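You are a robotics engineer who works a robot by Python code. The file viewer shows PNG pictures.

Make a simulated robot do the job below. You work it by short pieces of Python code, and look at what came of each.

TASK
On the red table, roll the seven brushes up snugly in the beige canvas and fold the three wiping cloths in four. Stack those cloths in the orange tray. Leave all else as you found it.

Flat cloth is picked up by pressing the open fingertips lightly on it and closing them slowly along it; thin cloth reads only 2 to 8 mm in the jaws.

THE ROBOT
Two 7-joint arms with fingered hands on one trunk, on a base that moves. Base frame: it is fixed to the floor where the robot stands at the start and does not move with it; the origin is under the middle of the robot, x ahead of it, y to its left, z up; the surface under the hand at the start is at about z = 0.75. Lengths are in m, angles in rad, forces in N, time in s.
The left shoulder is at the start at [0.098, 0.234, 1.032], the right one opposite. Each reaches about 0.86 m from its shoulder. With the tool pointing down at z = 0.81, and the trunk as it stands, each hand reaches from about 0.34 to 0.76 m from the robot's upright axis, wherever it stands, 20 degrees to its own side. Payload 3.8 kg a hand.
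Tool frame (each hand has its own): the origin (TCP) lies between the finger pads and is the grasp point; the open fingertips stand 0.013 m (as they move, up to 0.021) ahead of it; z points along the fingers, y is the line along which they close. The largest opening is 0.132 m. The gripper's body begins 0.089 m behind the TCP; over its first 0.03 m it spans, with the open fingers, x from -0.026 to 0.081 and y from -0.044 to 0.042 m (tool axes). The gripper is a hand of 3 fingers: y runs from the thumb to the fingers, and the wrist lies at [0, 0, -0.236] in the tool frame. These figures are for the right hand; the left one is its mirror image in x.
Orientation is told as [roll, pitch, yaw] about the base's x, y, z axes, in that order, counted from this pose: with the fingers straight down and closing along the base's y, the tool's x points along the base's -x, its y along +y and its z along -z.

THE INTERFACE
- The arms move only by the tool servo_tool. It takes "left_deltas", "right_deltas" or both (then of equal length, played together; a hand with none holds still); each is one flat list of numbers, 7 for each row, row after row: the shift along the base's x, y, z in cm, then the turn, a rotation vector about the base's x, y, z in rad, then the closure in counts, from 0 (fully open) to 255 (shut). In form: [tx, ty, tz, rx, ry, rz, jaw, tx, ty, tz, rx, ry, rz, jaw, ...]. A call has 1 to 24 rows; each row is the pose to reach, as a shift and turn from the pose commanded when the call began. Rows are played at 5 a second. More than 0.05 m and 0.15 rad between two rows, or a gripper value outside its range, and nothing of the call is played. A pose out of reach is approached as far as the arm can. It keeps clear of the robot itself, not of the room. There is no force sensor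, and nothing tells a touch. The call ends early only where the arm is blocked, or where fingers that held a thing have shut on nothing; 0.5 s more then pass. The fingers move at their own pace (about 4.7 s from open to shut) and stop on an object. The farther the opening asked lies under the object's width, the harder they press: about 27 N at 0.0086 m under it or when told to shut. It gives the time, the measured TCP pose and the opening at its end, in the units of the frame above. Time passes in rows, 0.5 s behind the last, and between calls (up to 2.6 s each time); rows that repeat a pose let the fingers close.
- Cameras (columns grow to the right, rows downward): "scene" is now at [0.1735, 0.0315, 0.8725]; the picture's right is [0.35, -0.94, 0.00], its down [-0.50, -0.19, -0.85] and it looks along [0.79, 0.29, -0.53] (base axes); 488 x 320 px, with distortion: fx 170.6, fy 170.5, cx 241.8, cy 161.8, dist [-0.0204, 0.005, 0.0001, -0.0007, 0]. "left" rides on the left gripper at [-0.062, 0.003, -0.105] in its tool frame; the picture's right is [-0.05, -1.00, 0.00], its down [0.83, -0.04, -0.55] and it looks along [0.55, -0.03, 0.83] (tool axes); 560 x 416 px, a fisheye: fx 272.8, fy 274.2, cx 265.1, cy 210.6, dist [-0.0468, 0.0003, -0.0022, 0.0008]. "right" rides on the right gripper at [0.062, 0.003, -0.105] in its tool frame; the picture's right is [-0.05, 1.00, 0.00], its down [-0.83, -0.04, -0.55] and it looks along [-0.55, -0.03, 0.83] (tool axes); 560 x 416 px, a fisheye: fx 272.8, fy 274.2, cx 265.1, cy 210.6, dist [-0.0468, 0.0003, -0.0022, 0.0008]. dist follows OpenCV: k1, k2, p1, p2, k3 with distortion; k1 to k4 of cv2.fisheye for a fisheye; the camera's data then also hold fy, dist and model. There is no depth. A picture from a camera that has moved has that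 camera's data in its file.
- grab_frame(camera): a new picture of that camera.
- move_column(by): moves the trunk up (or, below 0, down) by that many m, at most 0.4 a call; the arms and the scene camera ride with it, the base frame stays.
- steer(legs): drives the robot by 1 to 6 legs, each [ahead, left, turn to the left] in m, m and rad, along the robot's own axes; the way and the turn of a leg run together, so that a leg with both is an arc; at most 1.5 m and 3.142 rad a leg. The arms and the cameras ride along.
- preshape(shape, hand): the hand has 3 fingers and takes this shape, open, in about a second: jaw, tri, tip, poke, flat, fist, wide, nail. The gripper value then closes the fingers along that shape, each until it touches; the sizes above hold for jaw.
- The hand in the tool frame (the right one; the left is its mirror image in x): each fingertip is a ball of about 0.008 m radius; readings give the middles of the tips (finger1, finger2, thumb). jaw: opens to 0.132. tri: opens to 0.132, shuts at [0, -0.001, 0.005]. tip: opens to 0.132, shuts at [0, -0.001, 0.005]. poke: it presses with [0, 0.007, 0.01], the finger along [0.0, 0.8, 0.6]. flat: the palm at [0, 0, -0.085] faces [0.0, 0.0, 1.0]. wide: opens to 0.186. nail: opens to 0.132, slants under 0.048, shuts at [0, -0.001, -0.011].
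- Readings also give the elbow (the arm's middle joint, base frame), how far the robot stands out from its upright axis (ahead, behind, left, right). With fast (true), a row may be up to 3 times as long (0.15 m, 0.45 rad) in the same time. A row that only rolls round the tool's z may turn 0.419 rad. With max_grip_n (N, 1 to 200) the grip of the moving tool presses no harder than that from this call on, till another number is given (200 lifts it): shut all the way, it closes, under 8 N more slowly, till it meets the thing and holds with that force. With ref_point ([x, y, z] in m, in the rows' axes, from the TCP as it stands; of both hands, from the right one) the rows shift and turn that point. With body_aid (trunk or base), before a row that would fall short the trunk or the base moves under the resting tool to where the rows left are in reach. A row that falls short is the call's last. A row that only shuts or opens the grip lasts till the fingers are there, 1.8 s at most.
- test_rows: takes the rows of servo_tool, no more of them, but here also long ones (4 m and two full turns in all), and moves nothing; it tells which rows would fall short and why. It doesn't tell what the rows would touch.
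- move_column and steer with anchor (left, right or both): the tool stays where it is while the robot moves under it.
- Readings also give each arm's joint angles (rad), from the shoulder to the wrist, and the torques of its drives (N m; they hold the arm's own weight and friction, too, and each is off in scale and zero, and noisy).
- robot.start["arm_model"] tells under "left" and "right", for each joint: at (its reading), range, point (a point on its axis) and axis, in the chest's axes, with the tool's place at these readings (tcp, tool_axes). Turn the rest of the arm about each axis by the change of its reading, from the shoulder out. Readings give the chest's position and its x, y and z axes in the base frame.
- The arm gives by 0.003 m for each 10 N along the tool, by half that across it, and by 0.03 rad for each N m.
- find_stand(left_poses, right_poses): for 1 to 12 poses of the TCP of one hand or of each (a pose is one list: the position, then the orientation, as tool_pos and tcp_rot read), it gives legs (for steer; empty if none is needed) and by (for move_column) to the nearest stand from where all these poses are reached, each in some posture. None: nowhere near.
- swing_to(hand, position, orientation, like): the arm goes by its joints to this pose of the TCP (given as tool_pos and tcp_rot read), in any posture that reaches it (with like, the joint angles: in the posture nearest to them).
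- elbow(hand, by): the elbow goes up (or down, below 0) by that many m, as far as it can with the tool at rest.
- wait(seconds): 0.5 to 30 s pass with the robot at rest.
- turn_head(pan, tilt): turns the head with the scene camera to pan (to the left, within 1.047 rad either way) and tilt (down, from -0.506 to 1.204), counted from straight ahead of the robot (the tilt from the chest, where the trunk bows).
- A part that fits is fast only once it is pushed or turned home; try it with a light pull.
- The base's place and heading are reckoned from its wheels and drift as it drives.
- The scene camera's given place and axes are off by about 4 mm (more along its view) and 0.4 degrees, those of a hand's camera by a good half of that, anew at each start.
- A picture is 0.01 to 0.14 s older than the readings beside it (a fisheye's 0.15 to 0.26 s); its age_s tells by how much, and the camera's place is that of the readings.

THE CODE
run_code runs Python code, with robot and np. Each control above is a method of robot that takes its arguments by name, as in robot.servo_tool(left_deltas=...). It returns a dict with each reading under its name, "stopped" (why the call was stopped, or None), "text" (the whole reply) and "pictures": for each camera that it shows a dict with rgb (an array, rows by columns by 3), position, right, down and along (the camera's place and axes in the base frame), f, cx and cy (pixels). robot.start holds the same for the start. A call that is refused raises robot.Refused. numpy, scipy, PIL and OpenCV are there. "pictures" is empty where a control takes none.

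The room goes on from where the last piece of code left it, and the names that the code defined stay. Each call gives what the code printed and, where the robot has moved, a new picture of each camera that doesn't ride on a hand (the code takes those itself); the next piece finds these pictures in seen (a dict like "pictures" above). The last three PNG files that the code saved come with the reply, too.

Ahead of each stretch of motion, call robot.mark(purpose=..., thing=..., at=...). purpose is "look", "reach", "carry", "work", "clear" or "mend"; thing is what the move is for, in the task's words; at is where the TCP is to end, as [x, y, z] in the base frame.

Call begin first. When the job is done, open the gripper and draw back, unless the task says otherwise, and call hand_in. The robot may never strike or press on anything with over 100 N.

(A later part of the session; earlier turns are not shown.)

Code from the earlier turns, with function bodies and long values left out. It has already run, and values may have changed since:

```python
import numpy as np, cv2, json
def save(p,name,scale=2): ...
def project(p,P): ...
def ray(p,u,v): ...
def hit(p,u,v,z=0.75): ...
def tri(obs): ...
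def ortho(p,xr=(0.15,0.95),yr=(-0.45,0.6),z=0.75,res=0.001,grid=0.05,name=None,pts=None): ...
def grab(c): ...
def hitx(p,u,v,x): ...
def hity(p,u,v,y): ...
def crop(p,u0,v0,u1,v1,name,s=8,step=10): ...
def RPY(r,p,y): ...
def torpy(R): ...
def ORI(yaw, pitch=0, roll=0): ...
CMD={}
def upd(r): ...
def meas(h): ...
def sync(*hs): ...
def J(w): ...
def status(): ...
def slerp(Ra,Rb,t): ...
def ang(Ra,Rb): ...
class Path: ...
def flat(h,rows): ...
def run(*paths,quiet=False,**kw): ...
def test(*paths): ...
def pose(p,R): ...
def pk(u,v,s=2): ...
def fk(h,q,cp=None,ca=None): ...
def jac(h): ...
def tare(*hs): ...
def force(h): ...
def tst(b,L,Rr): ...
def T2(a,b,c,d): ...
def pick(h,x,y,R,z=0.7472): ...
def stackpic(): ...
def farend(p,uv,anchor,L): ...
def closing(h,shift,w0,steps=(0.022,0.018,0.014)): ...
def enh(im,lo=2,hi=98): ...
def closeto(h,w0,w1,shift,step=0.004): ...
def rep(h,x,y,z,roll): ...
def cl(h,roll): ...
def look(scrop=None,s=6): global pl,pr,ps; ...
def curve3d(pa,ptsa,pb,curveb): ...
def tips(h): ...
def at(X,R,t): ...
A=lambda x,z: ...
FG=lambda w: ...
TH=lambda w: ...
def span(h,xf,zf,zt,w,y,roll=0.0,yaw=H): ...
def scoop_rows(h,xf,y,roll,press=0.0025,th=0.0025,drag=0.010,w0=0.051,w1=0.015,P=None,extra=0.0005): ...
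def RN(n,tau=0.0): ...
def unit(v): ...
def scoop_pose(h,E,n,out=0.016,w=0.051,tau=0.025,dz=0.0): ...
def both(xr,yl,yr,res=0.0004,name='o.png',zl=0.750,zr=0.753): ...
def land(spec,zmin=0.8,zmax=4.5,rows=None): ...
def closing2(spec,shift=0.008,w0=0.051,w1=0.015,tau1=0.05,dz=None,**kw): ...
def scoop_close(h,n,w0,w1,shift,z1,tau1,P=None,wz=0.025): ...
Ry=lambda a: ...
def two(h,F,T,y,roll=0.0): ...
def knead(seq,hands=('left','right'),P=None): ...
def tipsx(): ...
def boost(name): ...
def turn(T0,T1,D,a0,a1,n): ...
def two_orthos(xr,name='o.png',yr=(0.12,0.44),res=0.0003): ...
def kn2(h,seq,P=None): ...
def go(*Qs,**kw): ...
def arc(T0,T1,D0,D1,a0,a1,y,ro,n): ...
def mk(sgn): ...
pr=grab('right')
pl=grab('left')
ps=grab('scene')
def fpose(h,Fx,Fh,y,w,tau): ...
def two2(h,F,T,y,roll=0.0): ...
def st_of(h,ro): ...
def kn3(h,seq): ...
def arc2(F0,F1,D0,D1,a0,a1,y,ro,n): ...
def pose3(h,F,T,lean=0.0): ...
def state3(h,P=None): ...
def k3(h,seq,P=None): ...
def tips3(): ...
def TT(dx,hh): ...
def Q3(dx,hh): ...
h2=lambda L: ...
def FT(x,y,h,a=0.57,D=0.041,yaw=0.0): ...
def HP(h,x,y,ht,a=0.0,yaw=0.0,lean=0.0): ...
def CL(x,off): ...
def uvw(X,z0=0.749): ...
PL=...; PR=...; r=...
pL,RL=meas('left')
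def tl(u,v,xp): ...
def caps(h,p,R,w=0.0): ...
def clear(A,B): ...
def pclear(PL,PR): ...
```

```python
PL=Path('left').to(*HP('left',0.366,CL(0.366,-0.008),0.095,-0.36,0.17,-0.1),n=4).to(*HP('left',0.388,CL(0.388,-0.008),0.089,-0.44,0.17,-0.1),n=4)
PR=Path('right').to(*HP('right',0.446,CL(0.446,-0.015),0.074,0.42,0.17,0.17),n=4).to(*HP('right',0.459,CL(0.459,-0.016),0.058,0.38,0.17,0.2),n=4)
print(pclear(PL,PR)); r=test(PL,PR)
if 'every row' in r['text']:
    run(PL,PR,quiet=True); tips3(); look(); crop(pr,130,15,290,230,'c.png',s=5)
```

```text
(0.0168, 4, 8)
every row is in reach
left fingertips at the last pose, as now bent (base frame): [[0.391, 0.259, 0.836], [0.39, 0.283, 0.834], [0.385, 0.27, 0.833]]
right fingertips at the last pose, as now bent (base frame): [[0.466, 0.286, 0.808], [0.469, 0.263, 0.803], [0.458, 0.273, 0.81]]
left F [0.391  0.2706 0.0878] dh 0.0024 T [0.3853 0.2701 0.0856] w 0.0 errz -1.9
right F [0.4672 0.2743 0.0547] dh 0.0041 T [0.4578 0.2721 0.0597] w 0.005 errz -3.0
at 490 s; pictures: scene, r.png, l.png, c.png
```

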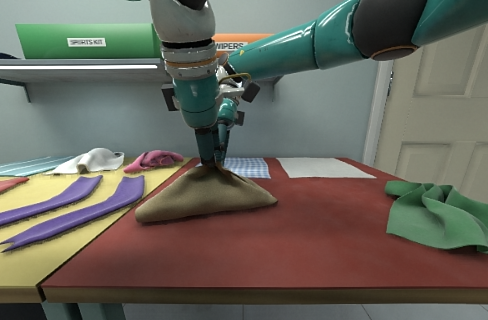

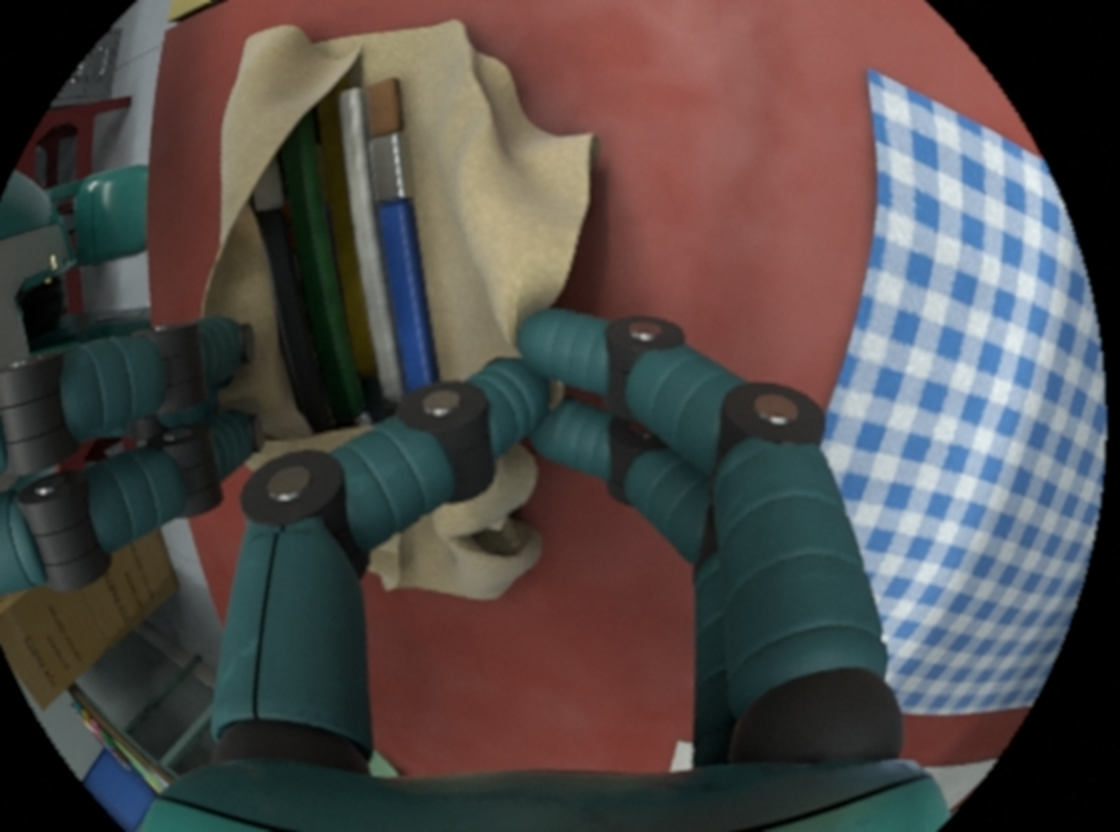

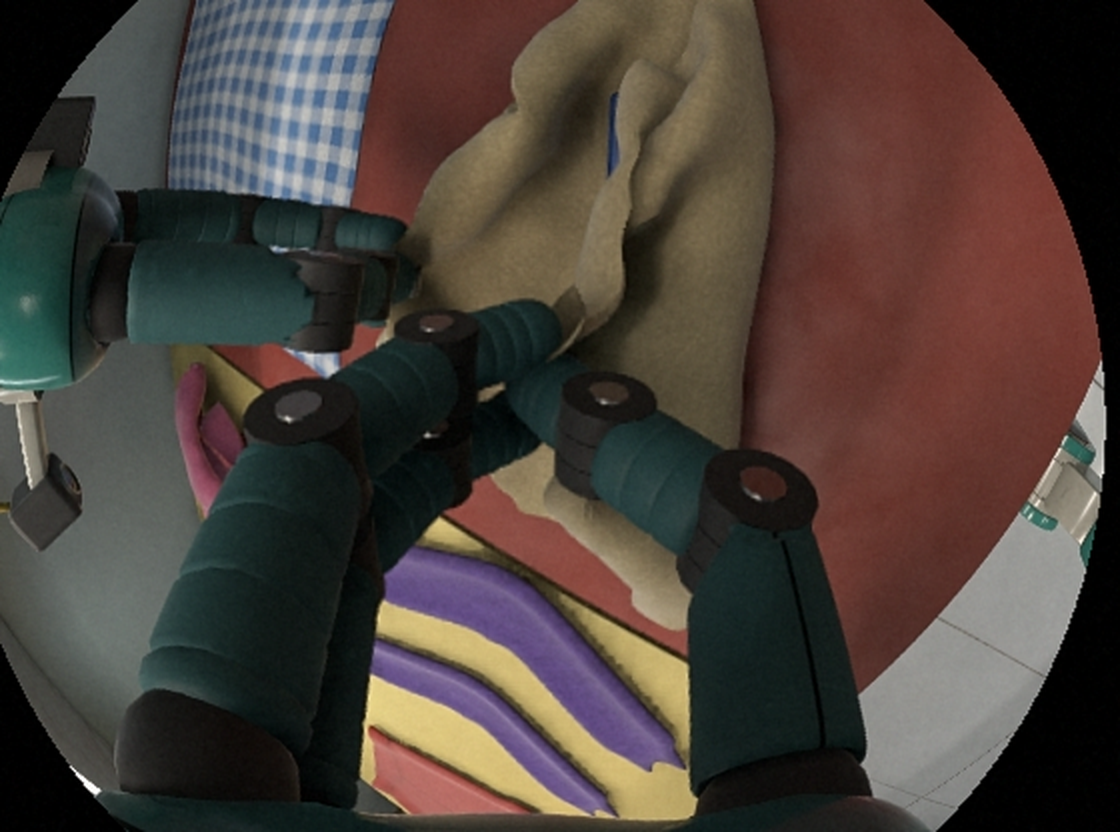

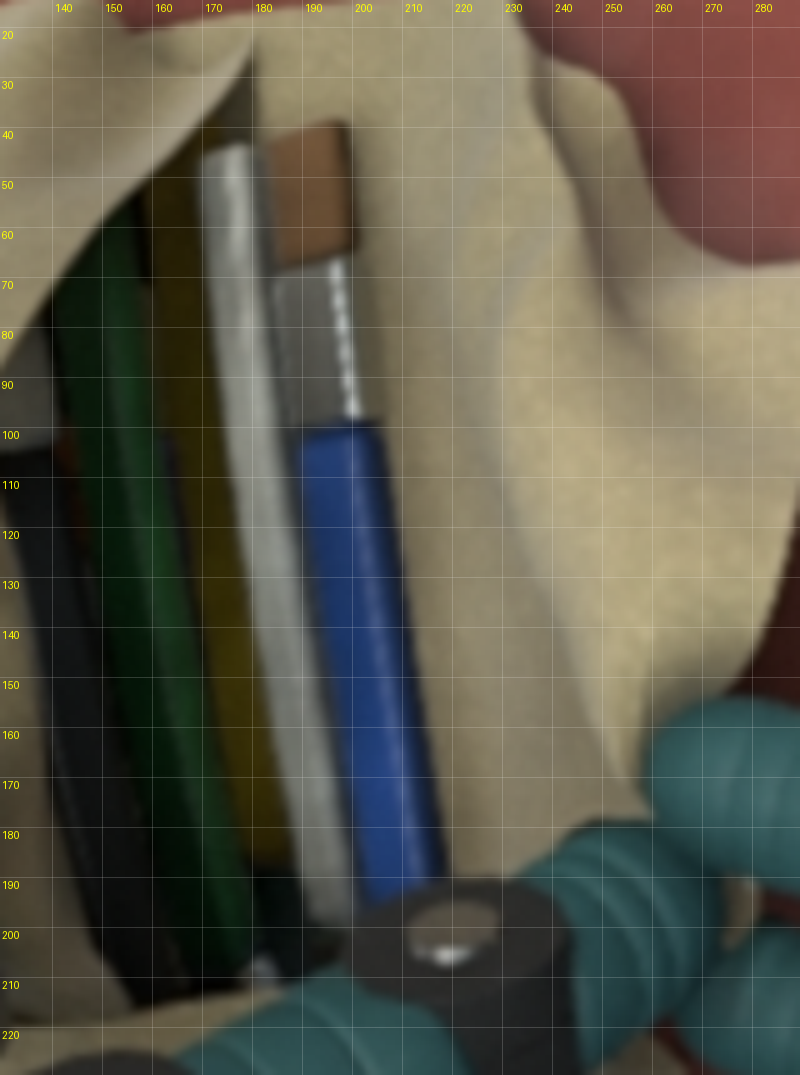

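```python
for a in [(773,140),(765,240),(750,330),(742,430)]: print('rear',uvw(hit(pl,*h2([a])[0],0.7475+0.014),0.7475))
for n,a,z in (('bluefront',(209,120),0.004),('bluetopfront',(203,120),0.010),('white',(181,120),0.015),('yellow',(170,120),0.010),('green',(156,120),0.022),('green rear',(146,120),0.022),('black',(136,120),0.03),('blackrear',(128,120),0.034)):
    print(n,uvw(hit(pr,*a,0.7505+z),0.7505))
def boostc(p,box,name,s=5,g=0.55):
    q=dict(p); q['rgb']=(255*(np.asarray(p['rgb'])/255.0)**g).astype(np.uint8); crop(q,*box,name,s=s)
boostc(pr,(100,10,240,240),'c.png',s=5); crop(ps,130,150,290,235,'a.png',s=7)
```

```text
rear [ 0.3493 -0.0749  0.014 ]
rear [ 0.3481 -0.0423  0.014 ]
rear [ 0.3481 -0.0123  0.014 ]
rear [0.3432 0.0227 0.014 ]
bluefront [0.4049 0.0154 0.004 ]
bluetopfront [0.4037 0.016  0.01  ]
white [0.3892 0.0181 0.015 ]
yellow [0.3758 0.0192 0.01  ]
green [0.3726 0.021  0.022 ]
green rear [0.363  0.0224 0.022 ]
black [0.3606 0.0238 0.03  ]
blackrear [0.3564 0.0249 0.034 ]
at 490 s; pictures: c.png, a.png
```

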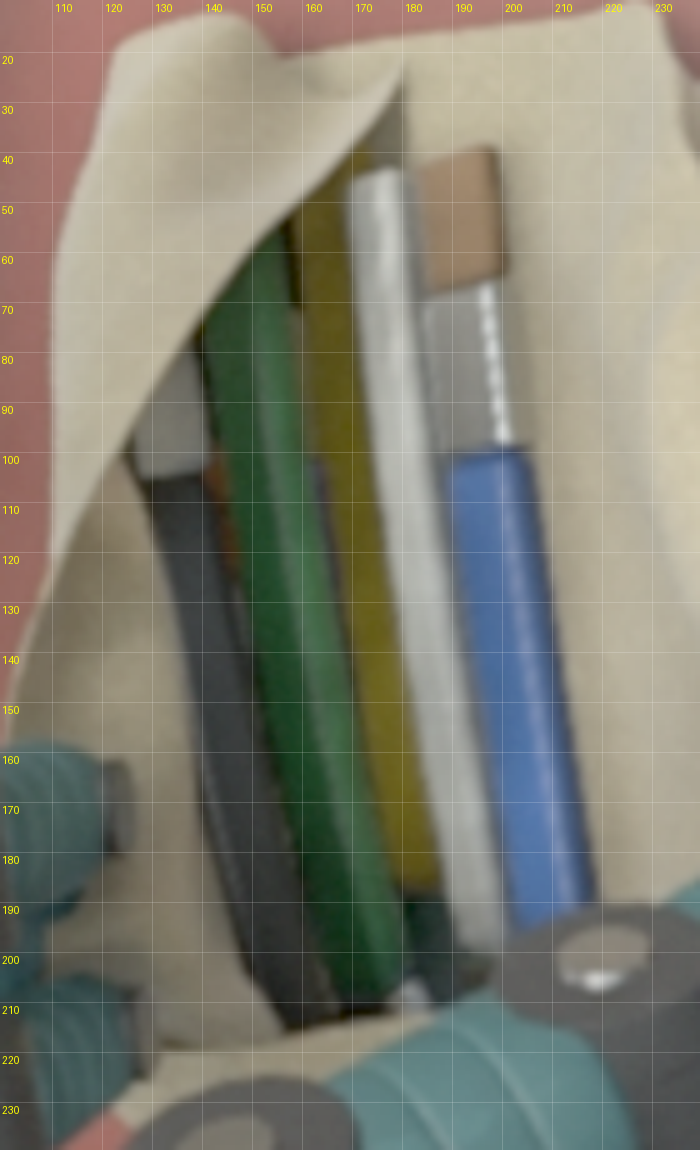

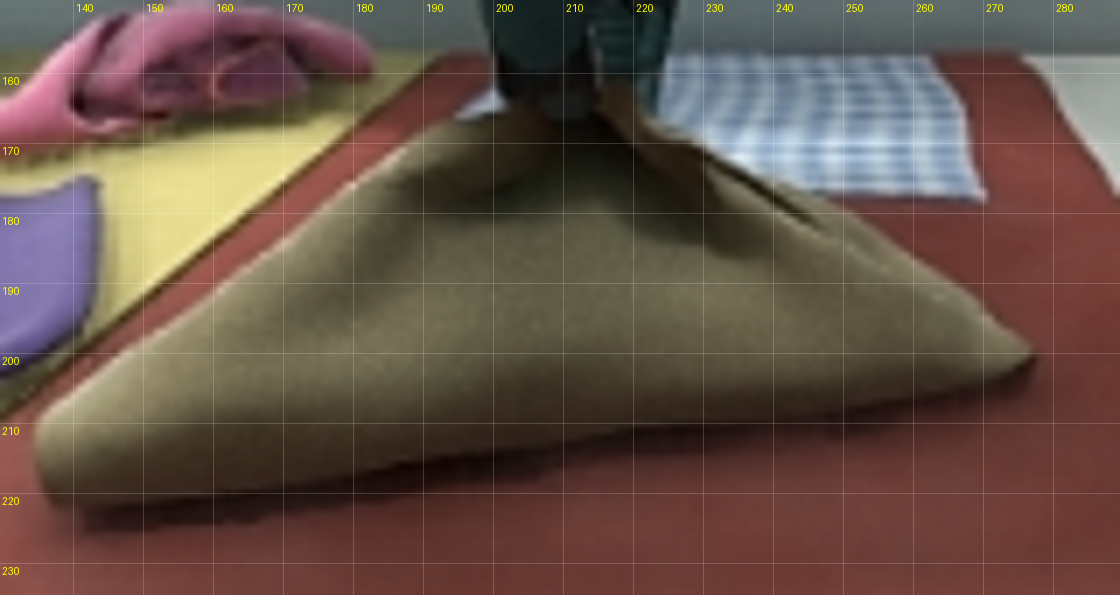

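```python
best=[]
for xr,hr in ((0.474,0.045),(0.482,0.030)):
  for ar in (0.25,0.35,0.45):
    for rr in (0.3,0.45):
      for al,rl in ((-0.45,-0.25),(-0.45,-0.4),(-0.55,-0.3)):
        A=HP('left',0.425,CL(0.425,-0.006),0.036,al,0.17,rl); B=HP('right',xr,CL(xr,-0.02),hr,ar,0.17,rr)
        c=clear(caps('left',*A),caps('right',*B)); wr=B[0]-B[1][:,2]*0.236
        print(xr,ar,rr,al,rl,c,wr.round(3), round(float(np.linalg.norm(wr-np.array([-0.001,-0.019,1.035]))),3))
B=meas('right'); wr=B[0]-B[1][:,2]*0.236; print('now',wr, np.linalg.norm(wr-np.array([-0.001,-0.019,1.035])))
B=HP('right',0.470,0.270,0.026,0.45,0.09); wr=B[0]-B[1][:,2]*0.236; print('short by 5mm',wr, np.linalg.norm(wr-np.array([-0.001,-0.019,1.035])))
```

```text
0.474 0.25 0.3 -0.45 -0.25 (0.0014, 4, 7) [0.522 0.207 1.022] 0.57
0.474 0.25 0.3 -0.45 -0.4 (0.0034, 3, 6) [0.522 0.207 1.022] 0.57
0.474 0.25 0.3 -0.55 -0.3 (0.0045, 4, 7) [0.522 0.207 1.022] 0.57
0.474 0.25 0.45 -0.45 -0.25 (0.0022, 4, 7) [0.525 0.173 1.009] 0.56
0.474 0.25 0.45 -0.45 -0.4 (0.0044, 3, 6) [0.525 0.173 1.009] 0.56
0.474 0.25 0.45 -0.55 -0.3 (0.0054, 4, 7) [0.525 0.173 1.009] 0.56
0.474 0.35 0.3 -0.45 -0.25 (0.0034, 3, 6) [0.545 0.209 1.017] 0.592
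0.474 0.35 0.3 -0.45 -0.4 (0.0053, 4, 7) [0.545 0.209 1.017] 0.592
0.474 0.35 0.3 -0.55 -0.3 (0.0065, 4, 7) [0.545 0.209 1.017] 0.592
0.474 0.35 0.45 -0.45 -0.25 (0.004, 4, 7) [0.546 0.174 1.003] 0.581
0.474 0.35 0.45 -0.45 -0.4 (0.0061, 4, 7) [0.546 0.174 1.003] 0.581
0.474 0.35 0.45 -0.55 -0.3 (0.0071, 4, 7) [0.546 0.174 1.003] 0.581
0.474 0.45 0.3 -0.45 -0.25 (0.0055, 4, 7) [0.566 0.209 1.009] 0.612
0.474 0.45 0.3 -0.45 -0.4 (0.0073, 4, 7) [0.566 0.209 1.009] 0.612
0.474 0.45 0.3 -0.55 -0.3 (0.0086, 4, 7) [0.566 0.209 1.009] 0.612
0.474 0.45 0.45 -0.45 -0.25 (0.006, 4, 7) [0.566 0.173 0.995] 0.6
0.474 0.45 0.45 -0.45 -0.4 (0.0079, 3, 6) [0.566 0.173 0.995] 0.6
0.474 0.45 0.45 -0.55 -0.3 (0.009, 3, 6) [0.566 0.173 0.995] 0.6
0.482 0.25 0.3 -0.45 -0.25 (0.0057, 4, 7) [0.53  0.208 1.007] 0.579
0.482 0.25 0.3 -0.45 -0.4 (0.0079, 4, 7) [0.53  0.208 1.007] 0.579
0.482 0.25 0.3 -0.55 -0.3 (0.0087, 3, 7) [0.53  0.208 1.007] 0.579
0.482 0.25 0.45 -0.45 -0.25 (0.0076, 3, 7) [0.533 0.174 0.994] 0.569
0.482 0.25 0.45 -0.45 -0.4 (0.0101, 3, 7) [0.533 0.174 0.994] 0.569
0.482 0.25 0.45 -0.55 -0.3 (0.0108, 4, 7) [0.533 0.174 0.994] 0.569
0.482 0.35 0.3 -0.45 -0.25 (0.0089, 4, 7) [0.553 0.21  1.002] 0.6
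0.482 0.35 0.3 -0.45 -0.4 (0.0109, 4, 7) [0.553 0.21  1.002] 0.6
0.482 0.35 0.3 -0.55 -0.3 (0.012, 3, 7) [0.553 0.21  1.002] 0.6
0.482 0.35 0.45 -0.45 -0.25 (0.0102, 3, 7) [0.554 0.175 0.988] 0.59
0.482 0.35 0.45 -0.45 -0.4 (0.0125, 3, 7) [0.554 0.175 0.988] 0.59
0.482 0.35 0.45 -0.55 -0.3 (0.0135, 3, 7) [0.554 0.175 0.988] 0.59
0.482 0.45 0.3 -0.45 -0.25 (0.0119, 3, 7) [0.574 0.211 0.994] 0.621
0.482 0.45 0.3 -0.45 -0.4 (0.0138, 4, 7) [0.574 0.211 0.994] 0.621
0.482 0.45 0.3 -0.55 -0.3 (0.0151, 3, 7) [0.574 0.211 0.994] 0.621
0.482 0.45 0.45 -0.45 -0.25 (0.0128, 3, 7) [0.574 0.175 0.98 ] 0.609
0.482 0.45 0.45 -0.45 -0.4 (0.0149, 3, 7) [0.574 0.175 0.98 ] 0.609
0.482 0.45 0.45 -0.55 -0.3 (0.0161, 3, 7) [0.574 0.175 0.98 ] 0.609
now [0.53587403 0.23557035 1.03094263] 0.5941853700254087
short by 5mm [0.55553341 0.27771886 1.00141169] 0.631585060427486
at 490 s; pictures: none, as the robot has not moved
```

```python
PL=Path('left').to(*HP('left',0.409,CL(0.409,-0.007),0.076,-0.46,0.17,-0.16),n=4).to(*HP('left',0.421,CL(0.421,-0.007),0.058,-0.48,0.17,-0.2),n=4)
PR=Path('right').to(*HP('right',0.474,CL(0.474,-0.018),0.044,0.38,0.17,0.3),n=4).to(*HP('right',0.481,CL(0.481,-0.019),0.034,0.38,0.17,0.36),n=4)
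print(pclear(PL,PR)); r=test(PL,PR)
if 'every row' in r['text']:
    run(PL,PR,quiet=True); tips3(); look((130,150,290,235),s=7)
```

```text
(0.0115, 3, 7)
every row is in reach
left fingertips at the last pose, as now bent (base frame): [[0.423, 0.266, 0.806], [0.423, 0.289, 0.801], [0.418, 0.277, 0.802]]
right fingertips at the last pose, as now bent (base frame): [[0.488, 0.286, 0.786], [0.49, 0.264, 0.777], [0.48, 0.273, 0.786]]
left F [0.4233 0.2767 0.056 ] dh 0.0031 T [0.4177 0.2766 0.0544] w 0.0 errz -2.0
right F [0.4884 0.2744 0.0317] dh 0.0094 T [0.4794 0.2721 0.036 ] w 0.0049 errz -2.6
at 492 s; pictures: scene, r.png, l.png, a.png
```

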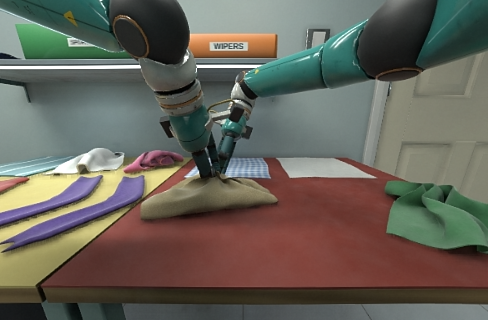

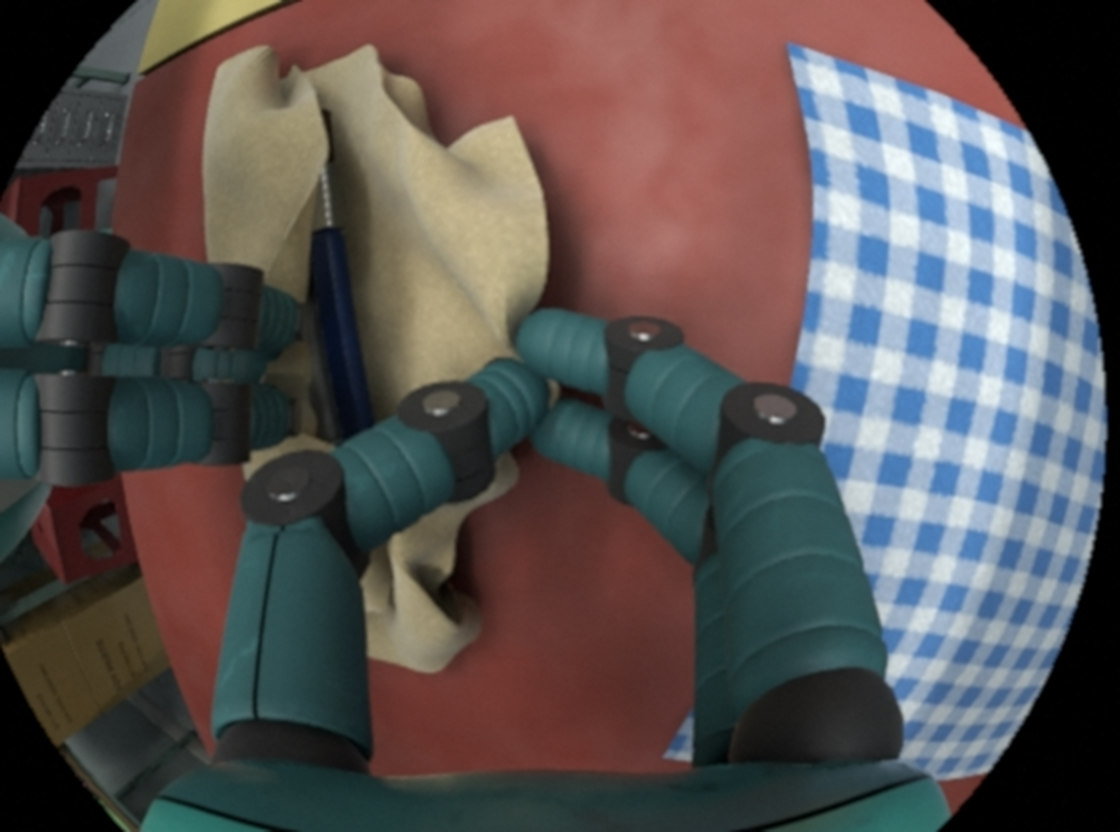

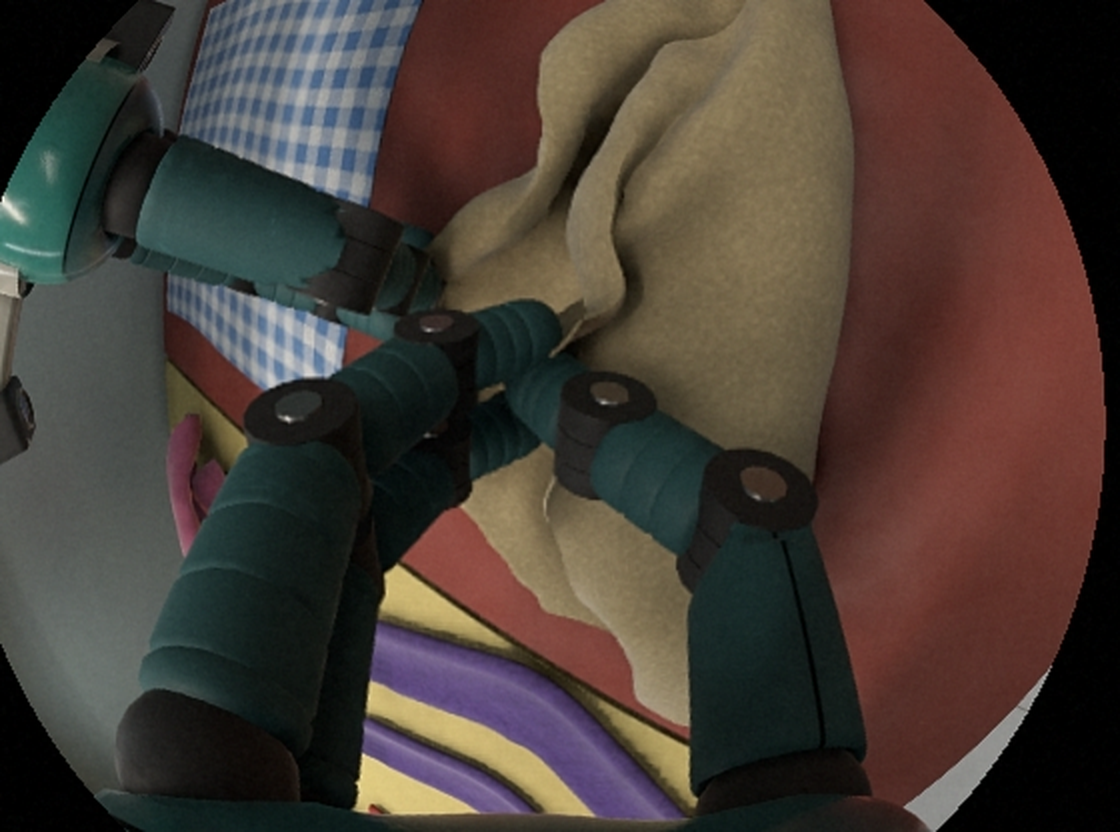

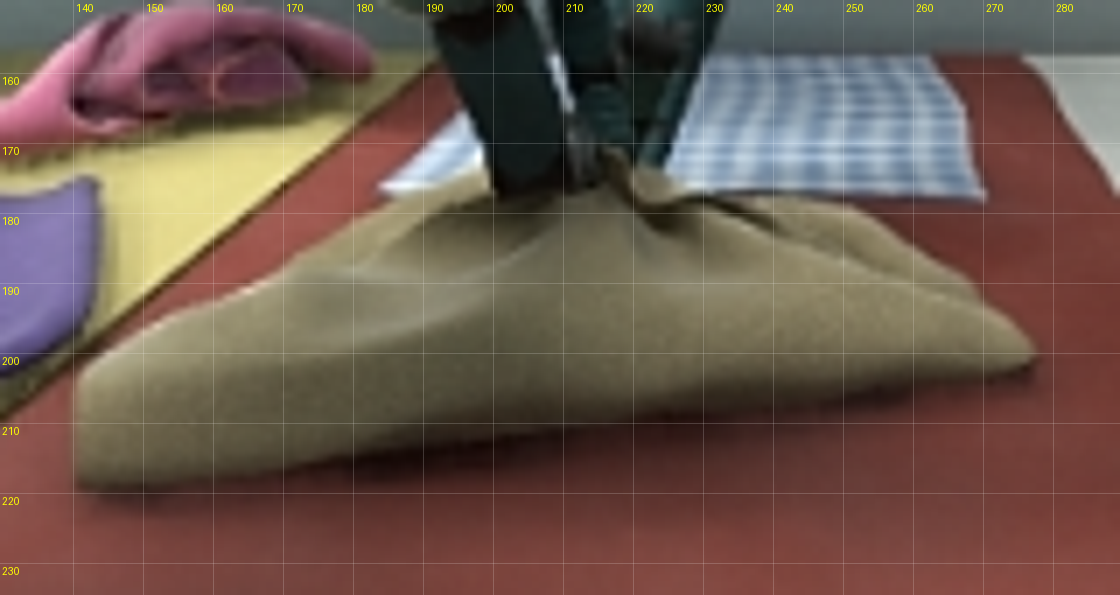

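```python
for a in [(835,20),(853,150),(845,290),(826,410)]: print('rear',uvw(hit(pl,*h2([a])[0],0.7475+0.012),0.7475))
for n,a,z in (('bluefront',(345,260),0.004),('bluefront',(367,400),0.004),('bluetopfront',(333,260),0.010),('white',(322,390),0.015)):
    print(n,uvw(hit(pr,*h2([a])[0],0.7505+z),0.7505))
print('near L-S'); _=curve3d(pl,h2([(570,240),(575,190),(605,130),(640,80),(670,42)]),ps,[(222,177),(228,177.5),(234,179),(242,183),(250,187),(260,191),(268,194)])
print('near L-R left part'); _=curve3d(pl,h2([(546,510),(556,560),(580,600),(610,635)]),pr,h2([(265,262),(285,225),(305,190),(325,160),(325,130),(316,90),(297,67)]))
boostc(pr,(90,10,290,350),'c.png',s=3)
```

```text
rear [ 0.3604 -0.115   0.012 ]
rear [ 0.3561 -0.0753  0.012 ]
rear [ 0.3551 -0.0373  0.012 ]
rear [ 0.3542 -0.0047  0.012 ]
bluefront [0.4093 0.0196 0.004 ]
bluefront [ 0.4129 -0.0278  0.004 ]
bluetopfront [0.4088 0.0195 0.01  ]
white [ 0.4029 -0.0222  0.015 ]
near L-S
(284.75, 119.75) [0.4264 0.2447 0.7908] 0.0001
(287.25, 94.75) [0.4306 0.2327 0.7861] 0.0
(302.25, 64.75) [0.4312 0.2146 0.7763] 0.0001
(319.75, 39.75) [0.4284 0.1967 0.768 ] 0.0
(334.75, 20.75) [0.4243 0.1814 0.7631] 0.0001
near L-R left part
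(272.75, 254.75) [0.4148 0.3166 0.7899] 0.0
(277.75, 279.75) [0.4114 0.3404 0.7786] 0.0
(289.75, 299.75) [0.4008 0.3554 0.7731] 0.0
(304.75, 317.25) [0.3871 0.3682 0.7678] 0.0
at 492 s; pictures: c.png
```

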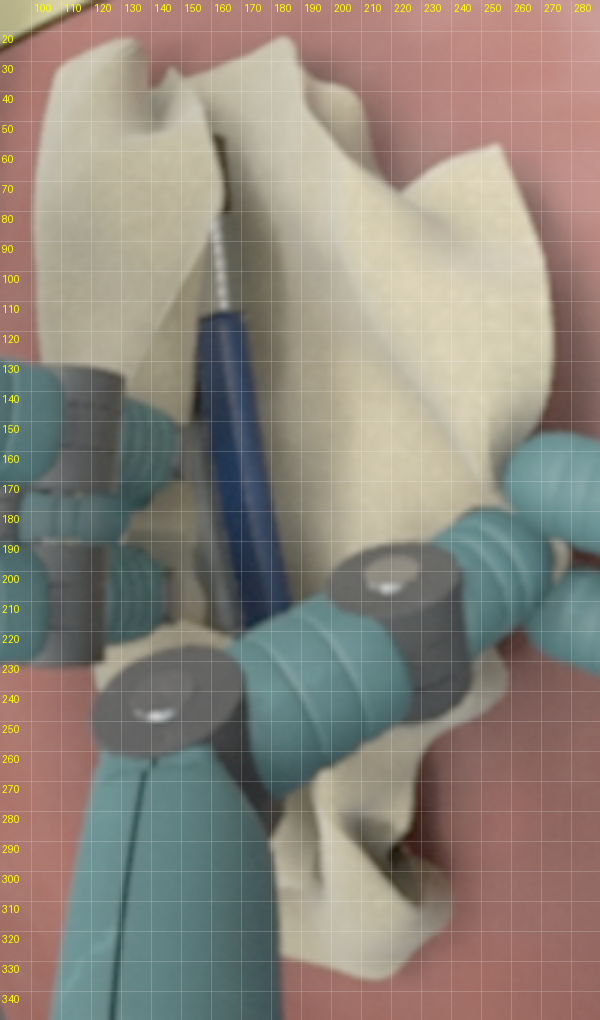

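```python
PL=Path('left').to(*HP('left',0.425,CL(0.425,-0.006),0.038,-0.43,0.17,-0.26),n=3).to(*HP('left',0.422,CL(0.422,-0.005),0.020,-0.33,0.17,-0.3),n=4)
PR=Path('right').to(*HP('right',0.489,CL(0.489,-0.020),0.027,0.37,0.17,0.40),n=3)
print(pclear(PL,PR)); r=test(PL,PR)
if 'every row' in r['text']:
    run(PL,PR,quiet=True); tips3(); look((130,150,290,235),s=7)
```

```text
(0.013, 4, 7)
every row is in reach
left fingertips at the last pose, as now bent (base frame): [[0.425, 0.268, 0.769], [0.424, 0.291, 0.762], [0.419, 0.279, 0.765]]
right fingertips at the last pose, as now bent (base frame): [[0.496, 0.286, 0.779], [0.498, 0.264, 0.769], [0.488, 0.273, 0.779]]
left F [0.4244 0.279  0.018 ] dh 0.0056 T [0.4187 0.279  0.0171] w 0.0 errz -1.7
right F [0.4965 0.275  0.0239] dh 0.0102 T [0.4875 0.2728 0.0281] w 0.0049 errz -3.3
at 494 s; pictures: scene, r.png, l.png, a.png
```

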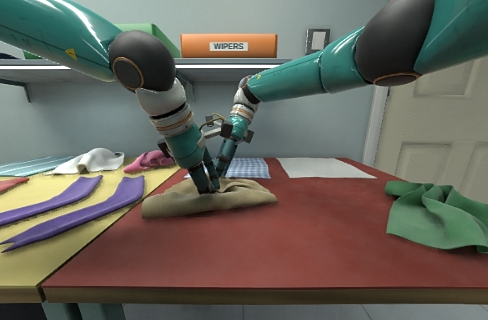

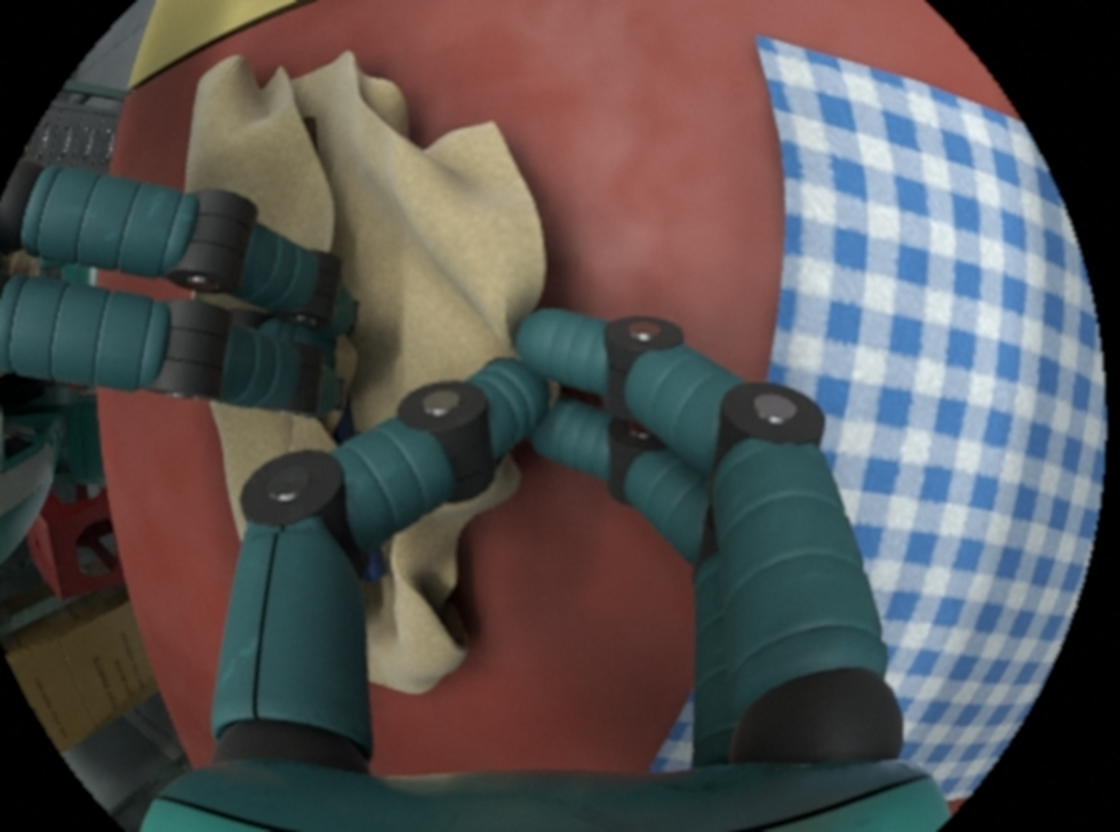

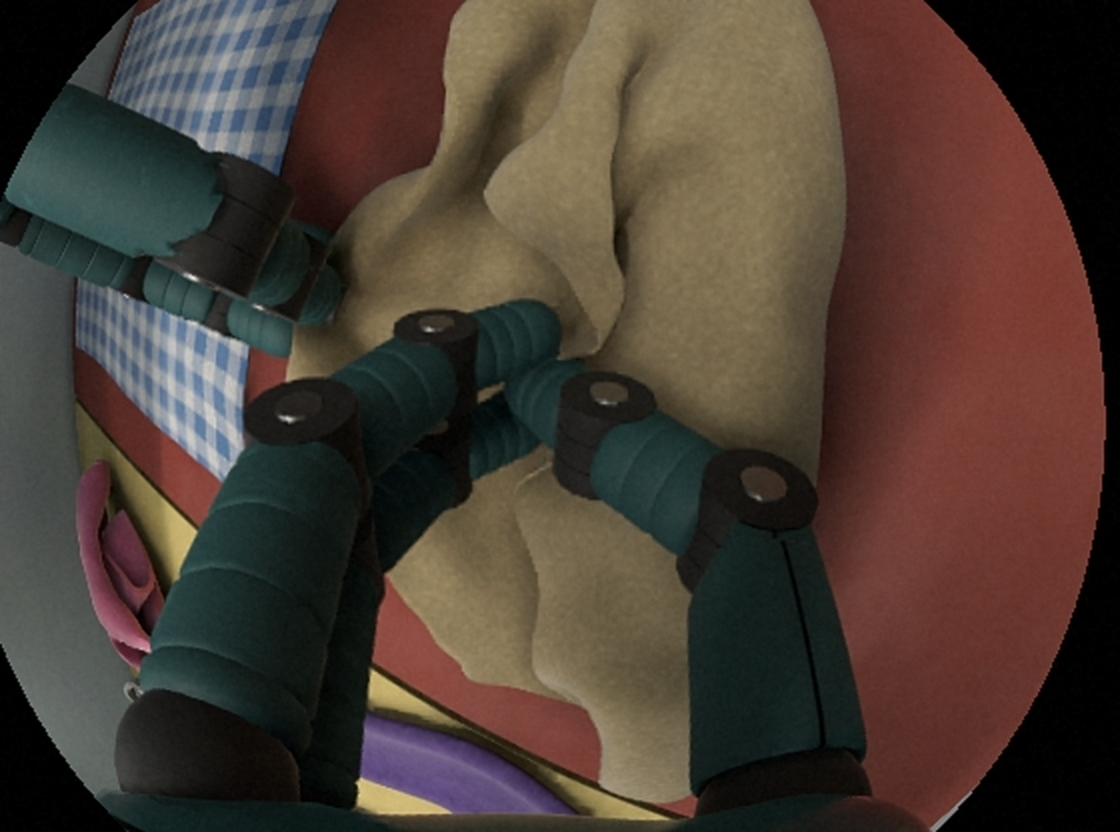

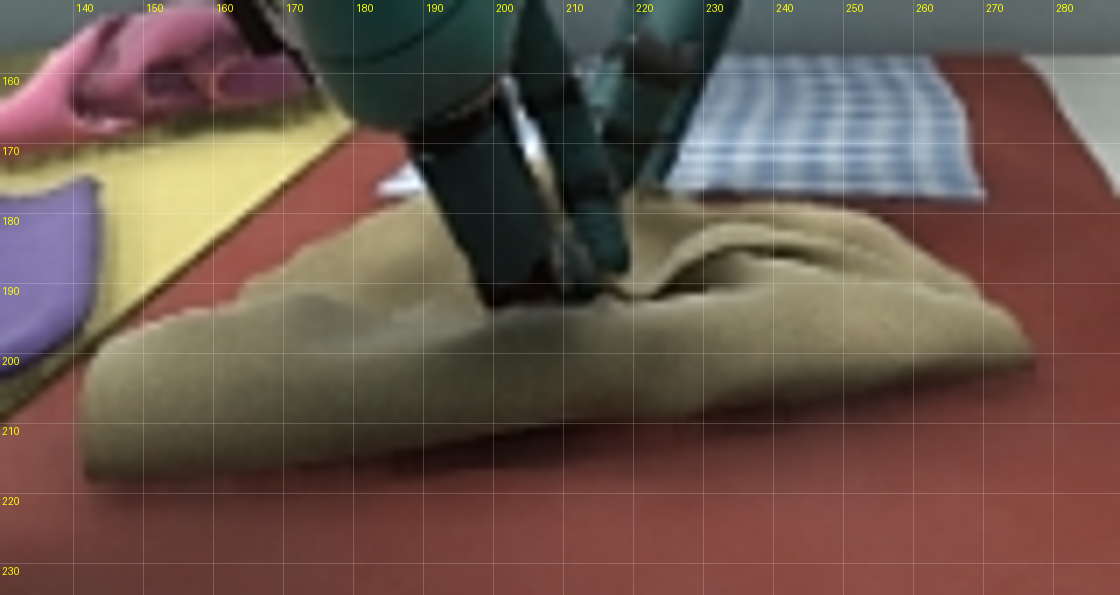

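```python
robot.mark(purpose='clear',thing='near edge of the beige canvas',at=[0.385,0.30,0.82])
PL=Path('left').to(j=J(0.013),n=1).hold(1)
PL.to(d=[-0.003,0.003,0.018],j=J(0.016),n=2)
PL.to(*HP('left',0.385,0.300,0.072,-0.25,0.17,-0.2),J(0.022),n=3)
PR=Path('right')
print(pclear(PL,PR)); r=test(PL)
if 'every row' in r['text']:
    run(PL,quiet=True); tips3(); look((130,150,290,235),s=7)
```

```text
(0.0128, 4, 7)
every row is in reach
left fingertips at the last pose, as now bent (base frame): [[0.388, 0.289, 0.819], [0.387, 0.312, 0.815], [0.382, 0.3, 0.817]]
left F [0.403  0.3042 0.0766] dh 0.005 T [0.3665 0.2968 0.0643] w 0.0227 errz -1.8
right F [0.4964 0.2757 0.024 ] dh 0.0105 T [0.4872 0.2728 0.0287] w 0.0043 errz -3.1
at 496 s; pictures: scene, r.png, l.png, a.png
```

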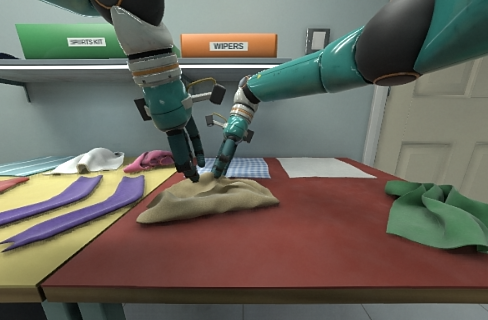

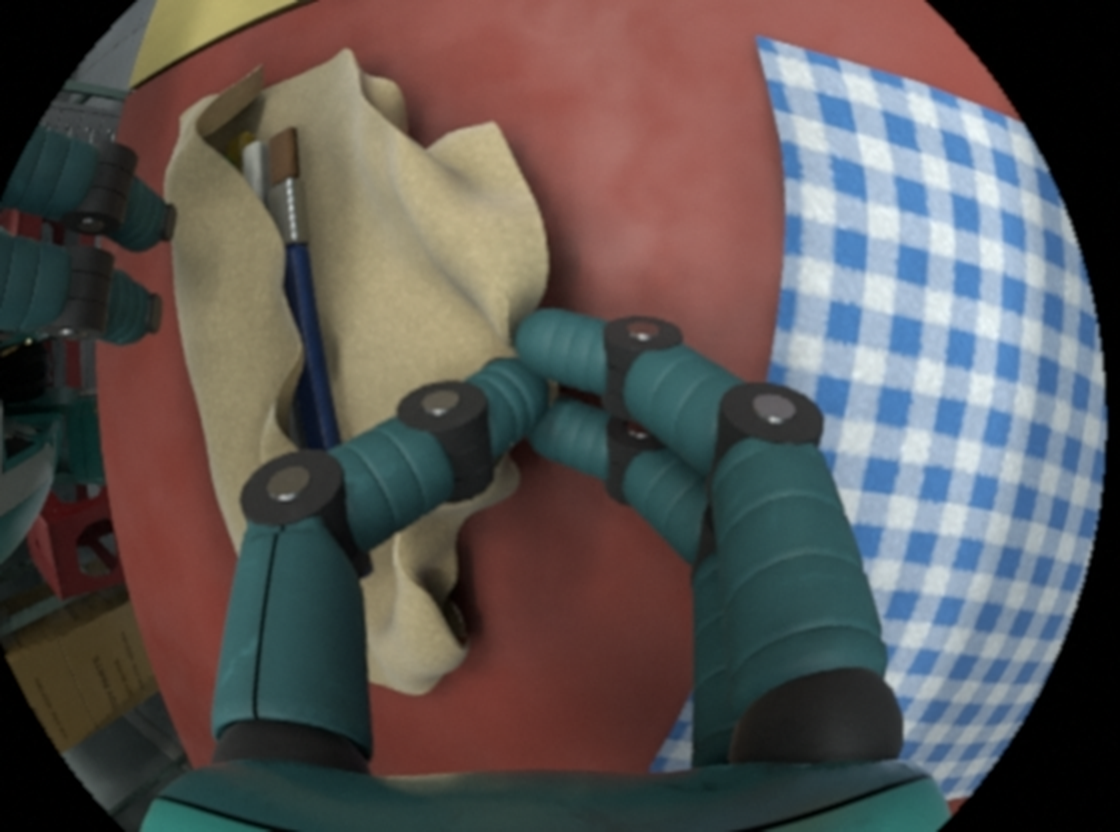

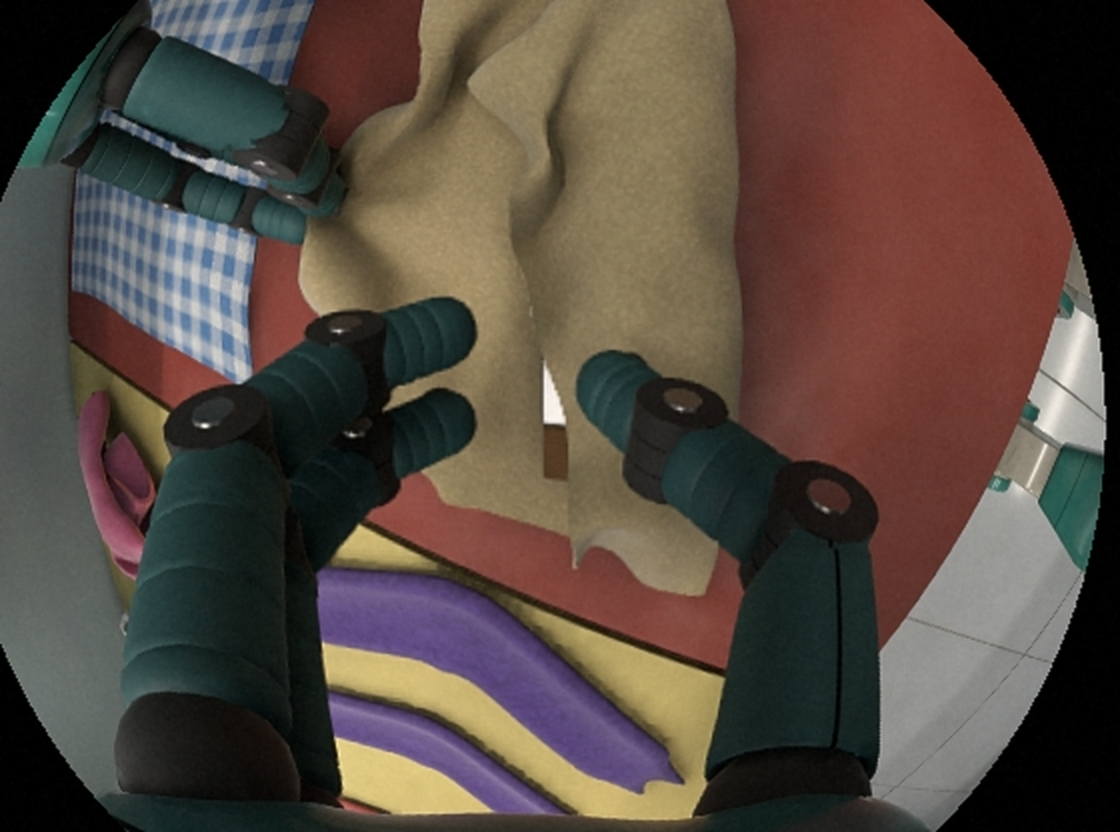

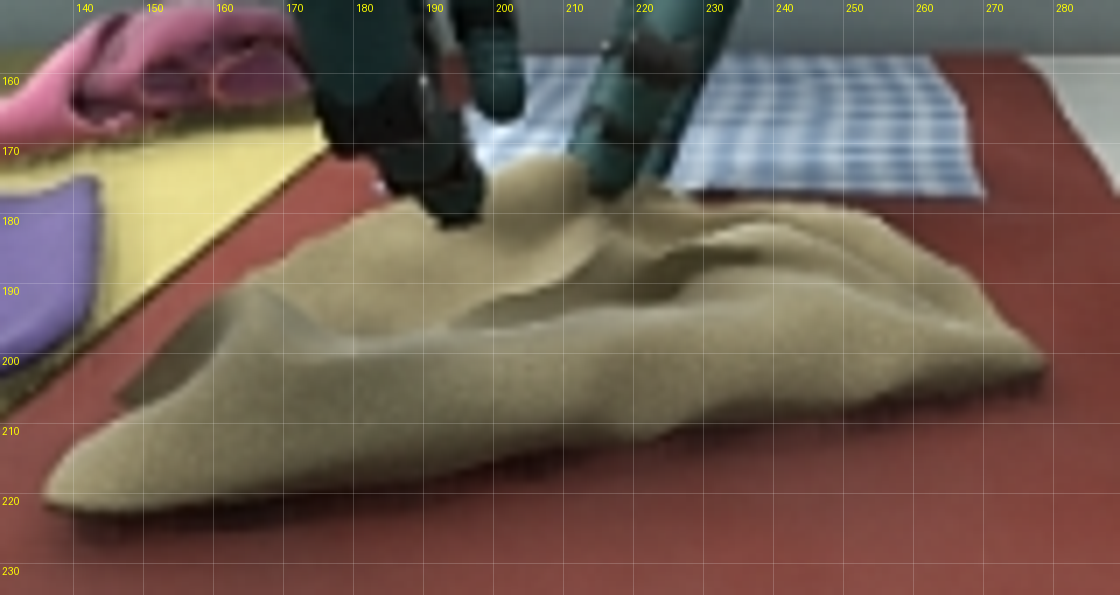

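```python
for a in [(735,30),(737,130),(738,220),(738,280),(742,380),(715,560)]: print('rear',uvw(hit(pl,*h2([a])[0],0.7475+0.008),0.7475))
for n,a,z in (('bluefront',(312,260),0.004),('bluefront',(335,420),0.004)):
    print(n,uvw(hit(pr,*h2([a])[0],0.7505+z),0.7505))
X=curve3d(pl,h2([(513,190),(510,225),(520,262),(532,310),(545,355),(558,390),(567,430),(569,490),(573,565)]),pr,h2([(262,455),(272,410),(295,385),(303,360),(296,325),(283,285),(284,245),(268,205),(240,172),(205,140),(200,125),(225,95),(260,67)]))
for x in X: print(uvw(x))
crop(ps,130,165,290,230,'a.png',s=8); boostc(pr,(70,10,270,350),'c.png',s=3)
```

```text
rear [ 0.3484 -0.0885  0.008 ]
rear [ 0.347  -0.0514  0.008 ]
rear [ 0.3446 -0.0216  0.008 ]
rear [ 0.3425 -0.0024  0.008 ]
rear [0.3362 0.0298 0.008 ]
rear [0.3308 0.0999 0.008 ]
bluefront [0.4094 0.0223 0.004 ]
bluefront [ 0.4132 -0.0316  0.004 ]
(256.25, 94.75) [0.4142 0.2596 0.779 ] 0.0
(254.75, 112.25) [0.4161 0.2709 0.7696] 0.0
(259.75, 130.75) [0.4109 0.2822 0.767 ] 0.0001
(265.75, 154.75) [0.4035 0.2965 0.7665] 0.0001
(272.25, 177.25) [0.3968 0.3107 0.762 ] 0.0001
(278.75, 194.75) [0.3895 0.3212 0.762 ] 0.0
(283.25, 214.75) [0.3819 0.3316 0.7677] 0.0002
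(284.25, 244.75) [0.3736 0.3445 0.782 ] 0.0001
(286.25, 282.25) [0.3658 0.386  0.7601] 0.0019
[ 0.411  -0.0226  0.03  ]
[ 0.4148 -0.0117  0.0206]
[4.116e-01 2.000e-04 1.800e-02]
[0.4066 0.0155 0.0175]
[0.4024 0.0307 0.013 ]
[0.3969 0.0423 0.013 ]
[0.3912 0.0538 0.0187]
[0.3852 0.0679 0.033 ]
[0.3844 0.1101 0.0111]
at 496 s; pictures: a.png, c.png
```

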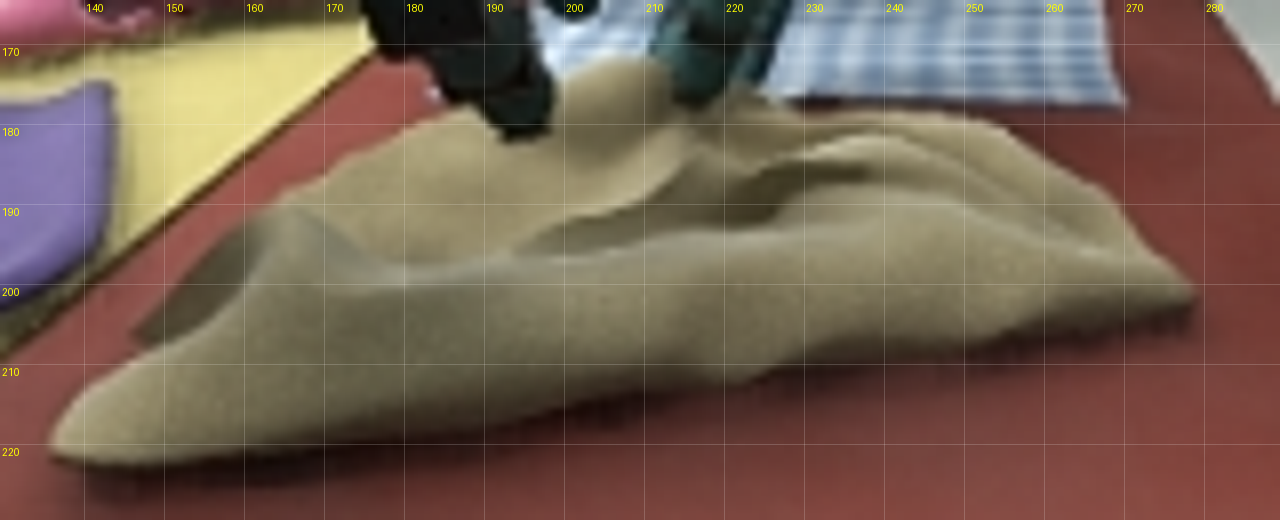

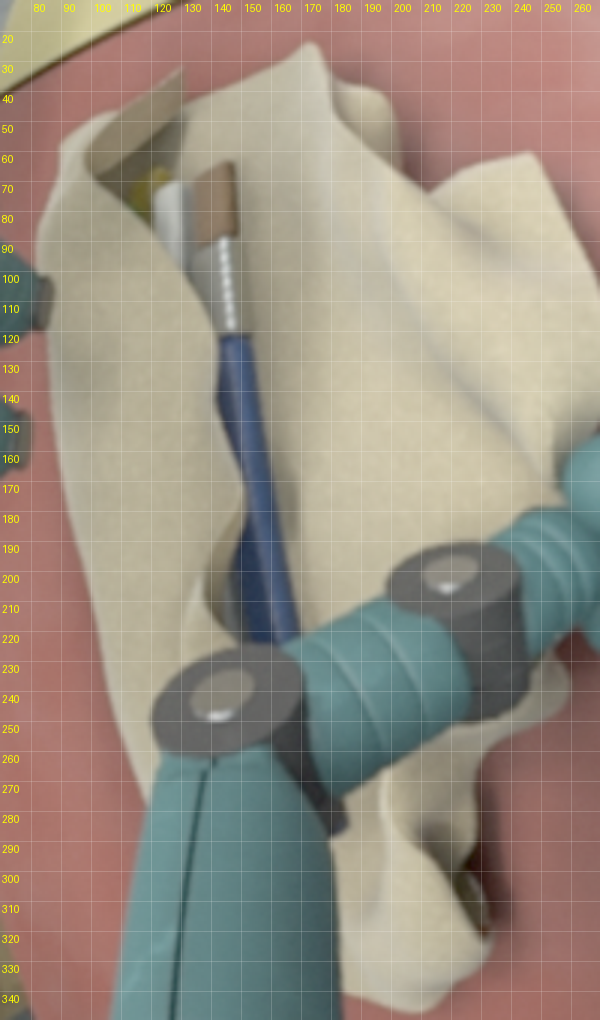

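```python
def U(u,w,ht):
    return (0.37+(u-0.37)*0.9858-w*0.1676, 0.275+(u-0.37)*0.1676+w*0.9858, ht)
P=k3('left',[(U(0.428,-0.016,0.050),U(0.386,-0.016,0.050),-0.25,3),(U(0.429,-0.016,0.0225),U(0.386,-0.016,0.0265),-0.25,3)])
print(pclear(P,Path('right'))); r=test(P)
```

```text
(-0.0024, 5, 7)
every row is in reach
left fingertips at the last pose, as now bent (base frame): [[0.431, 0.258, 0.772], [0.427, 0.281, 0.766], [0.391, 0.263, 0.772]]
at 496 s; pictures: scene
```

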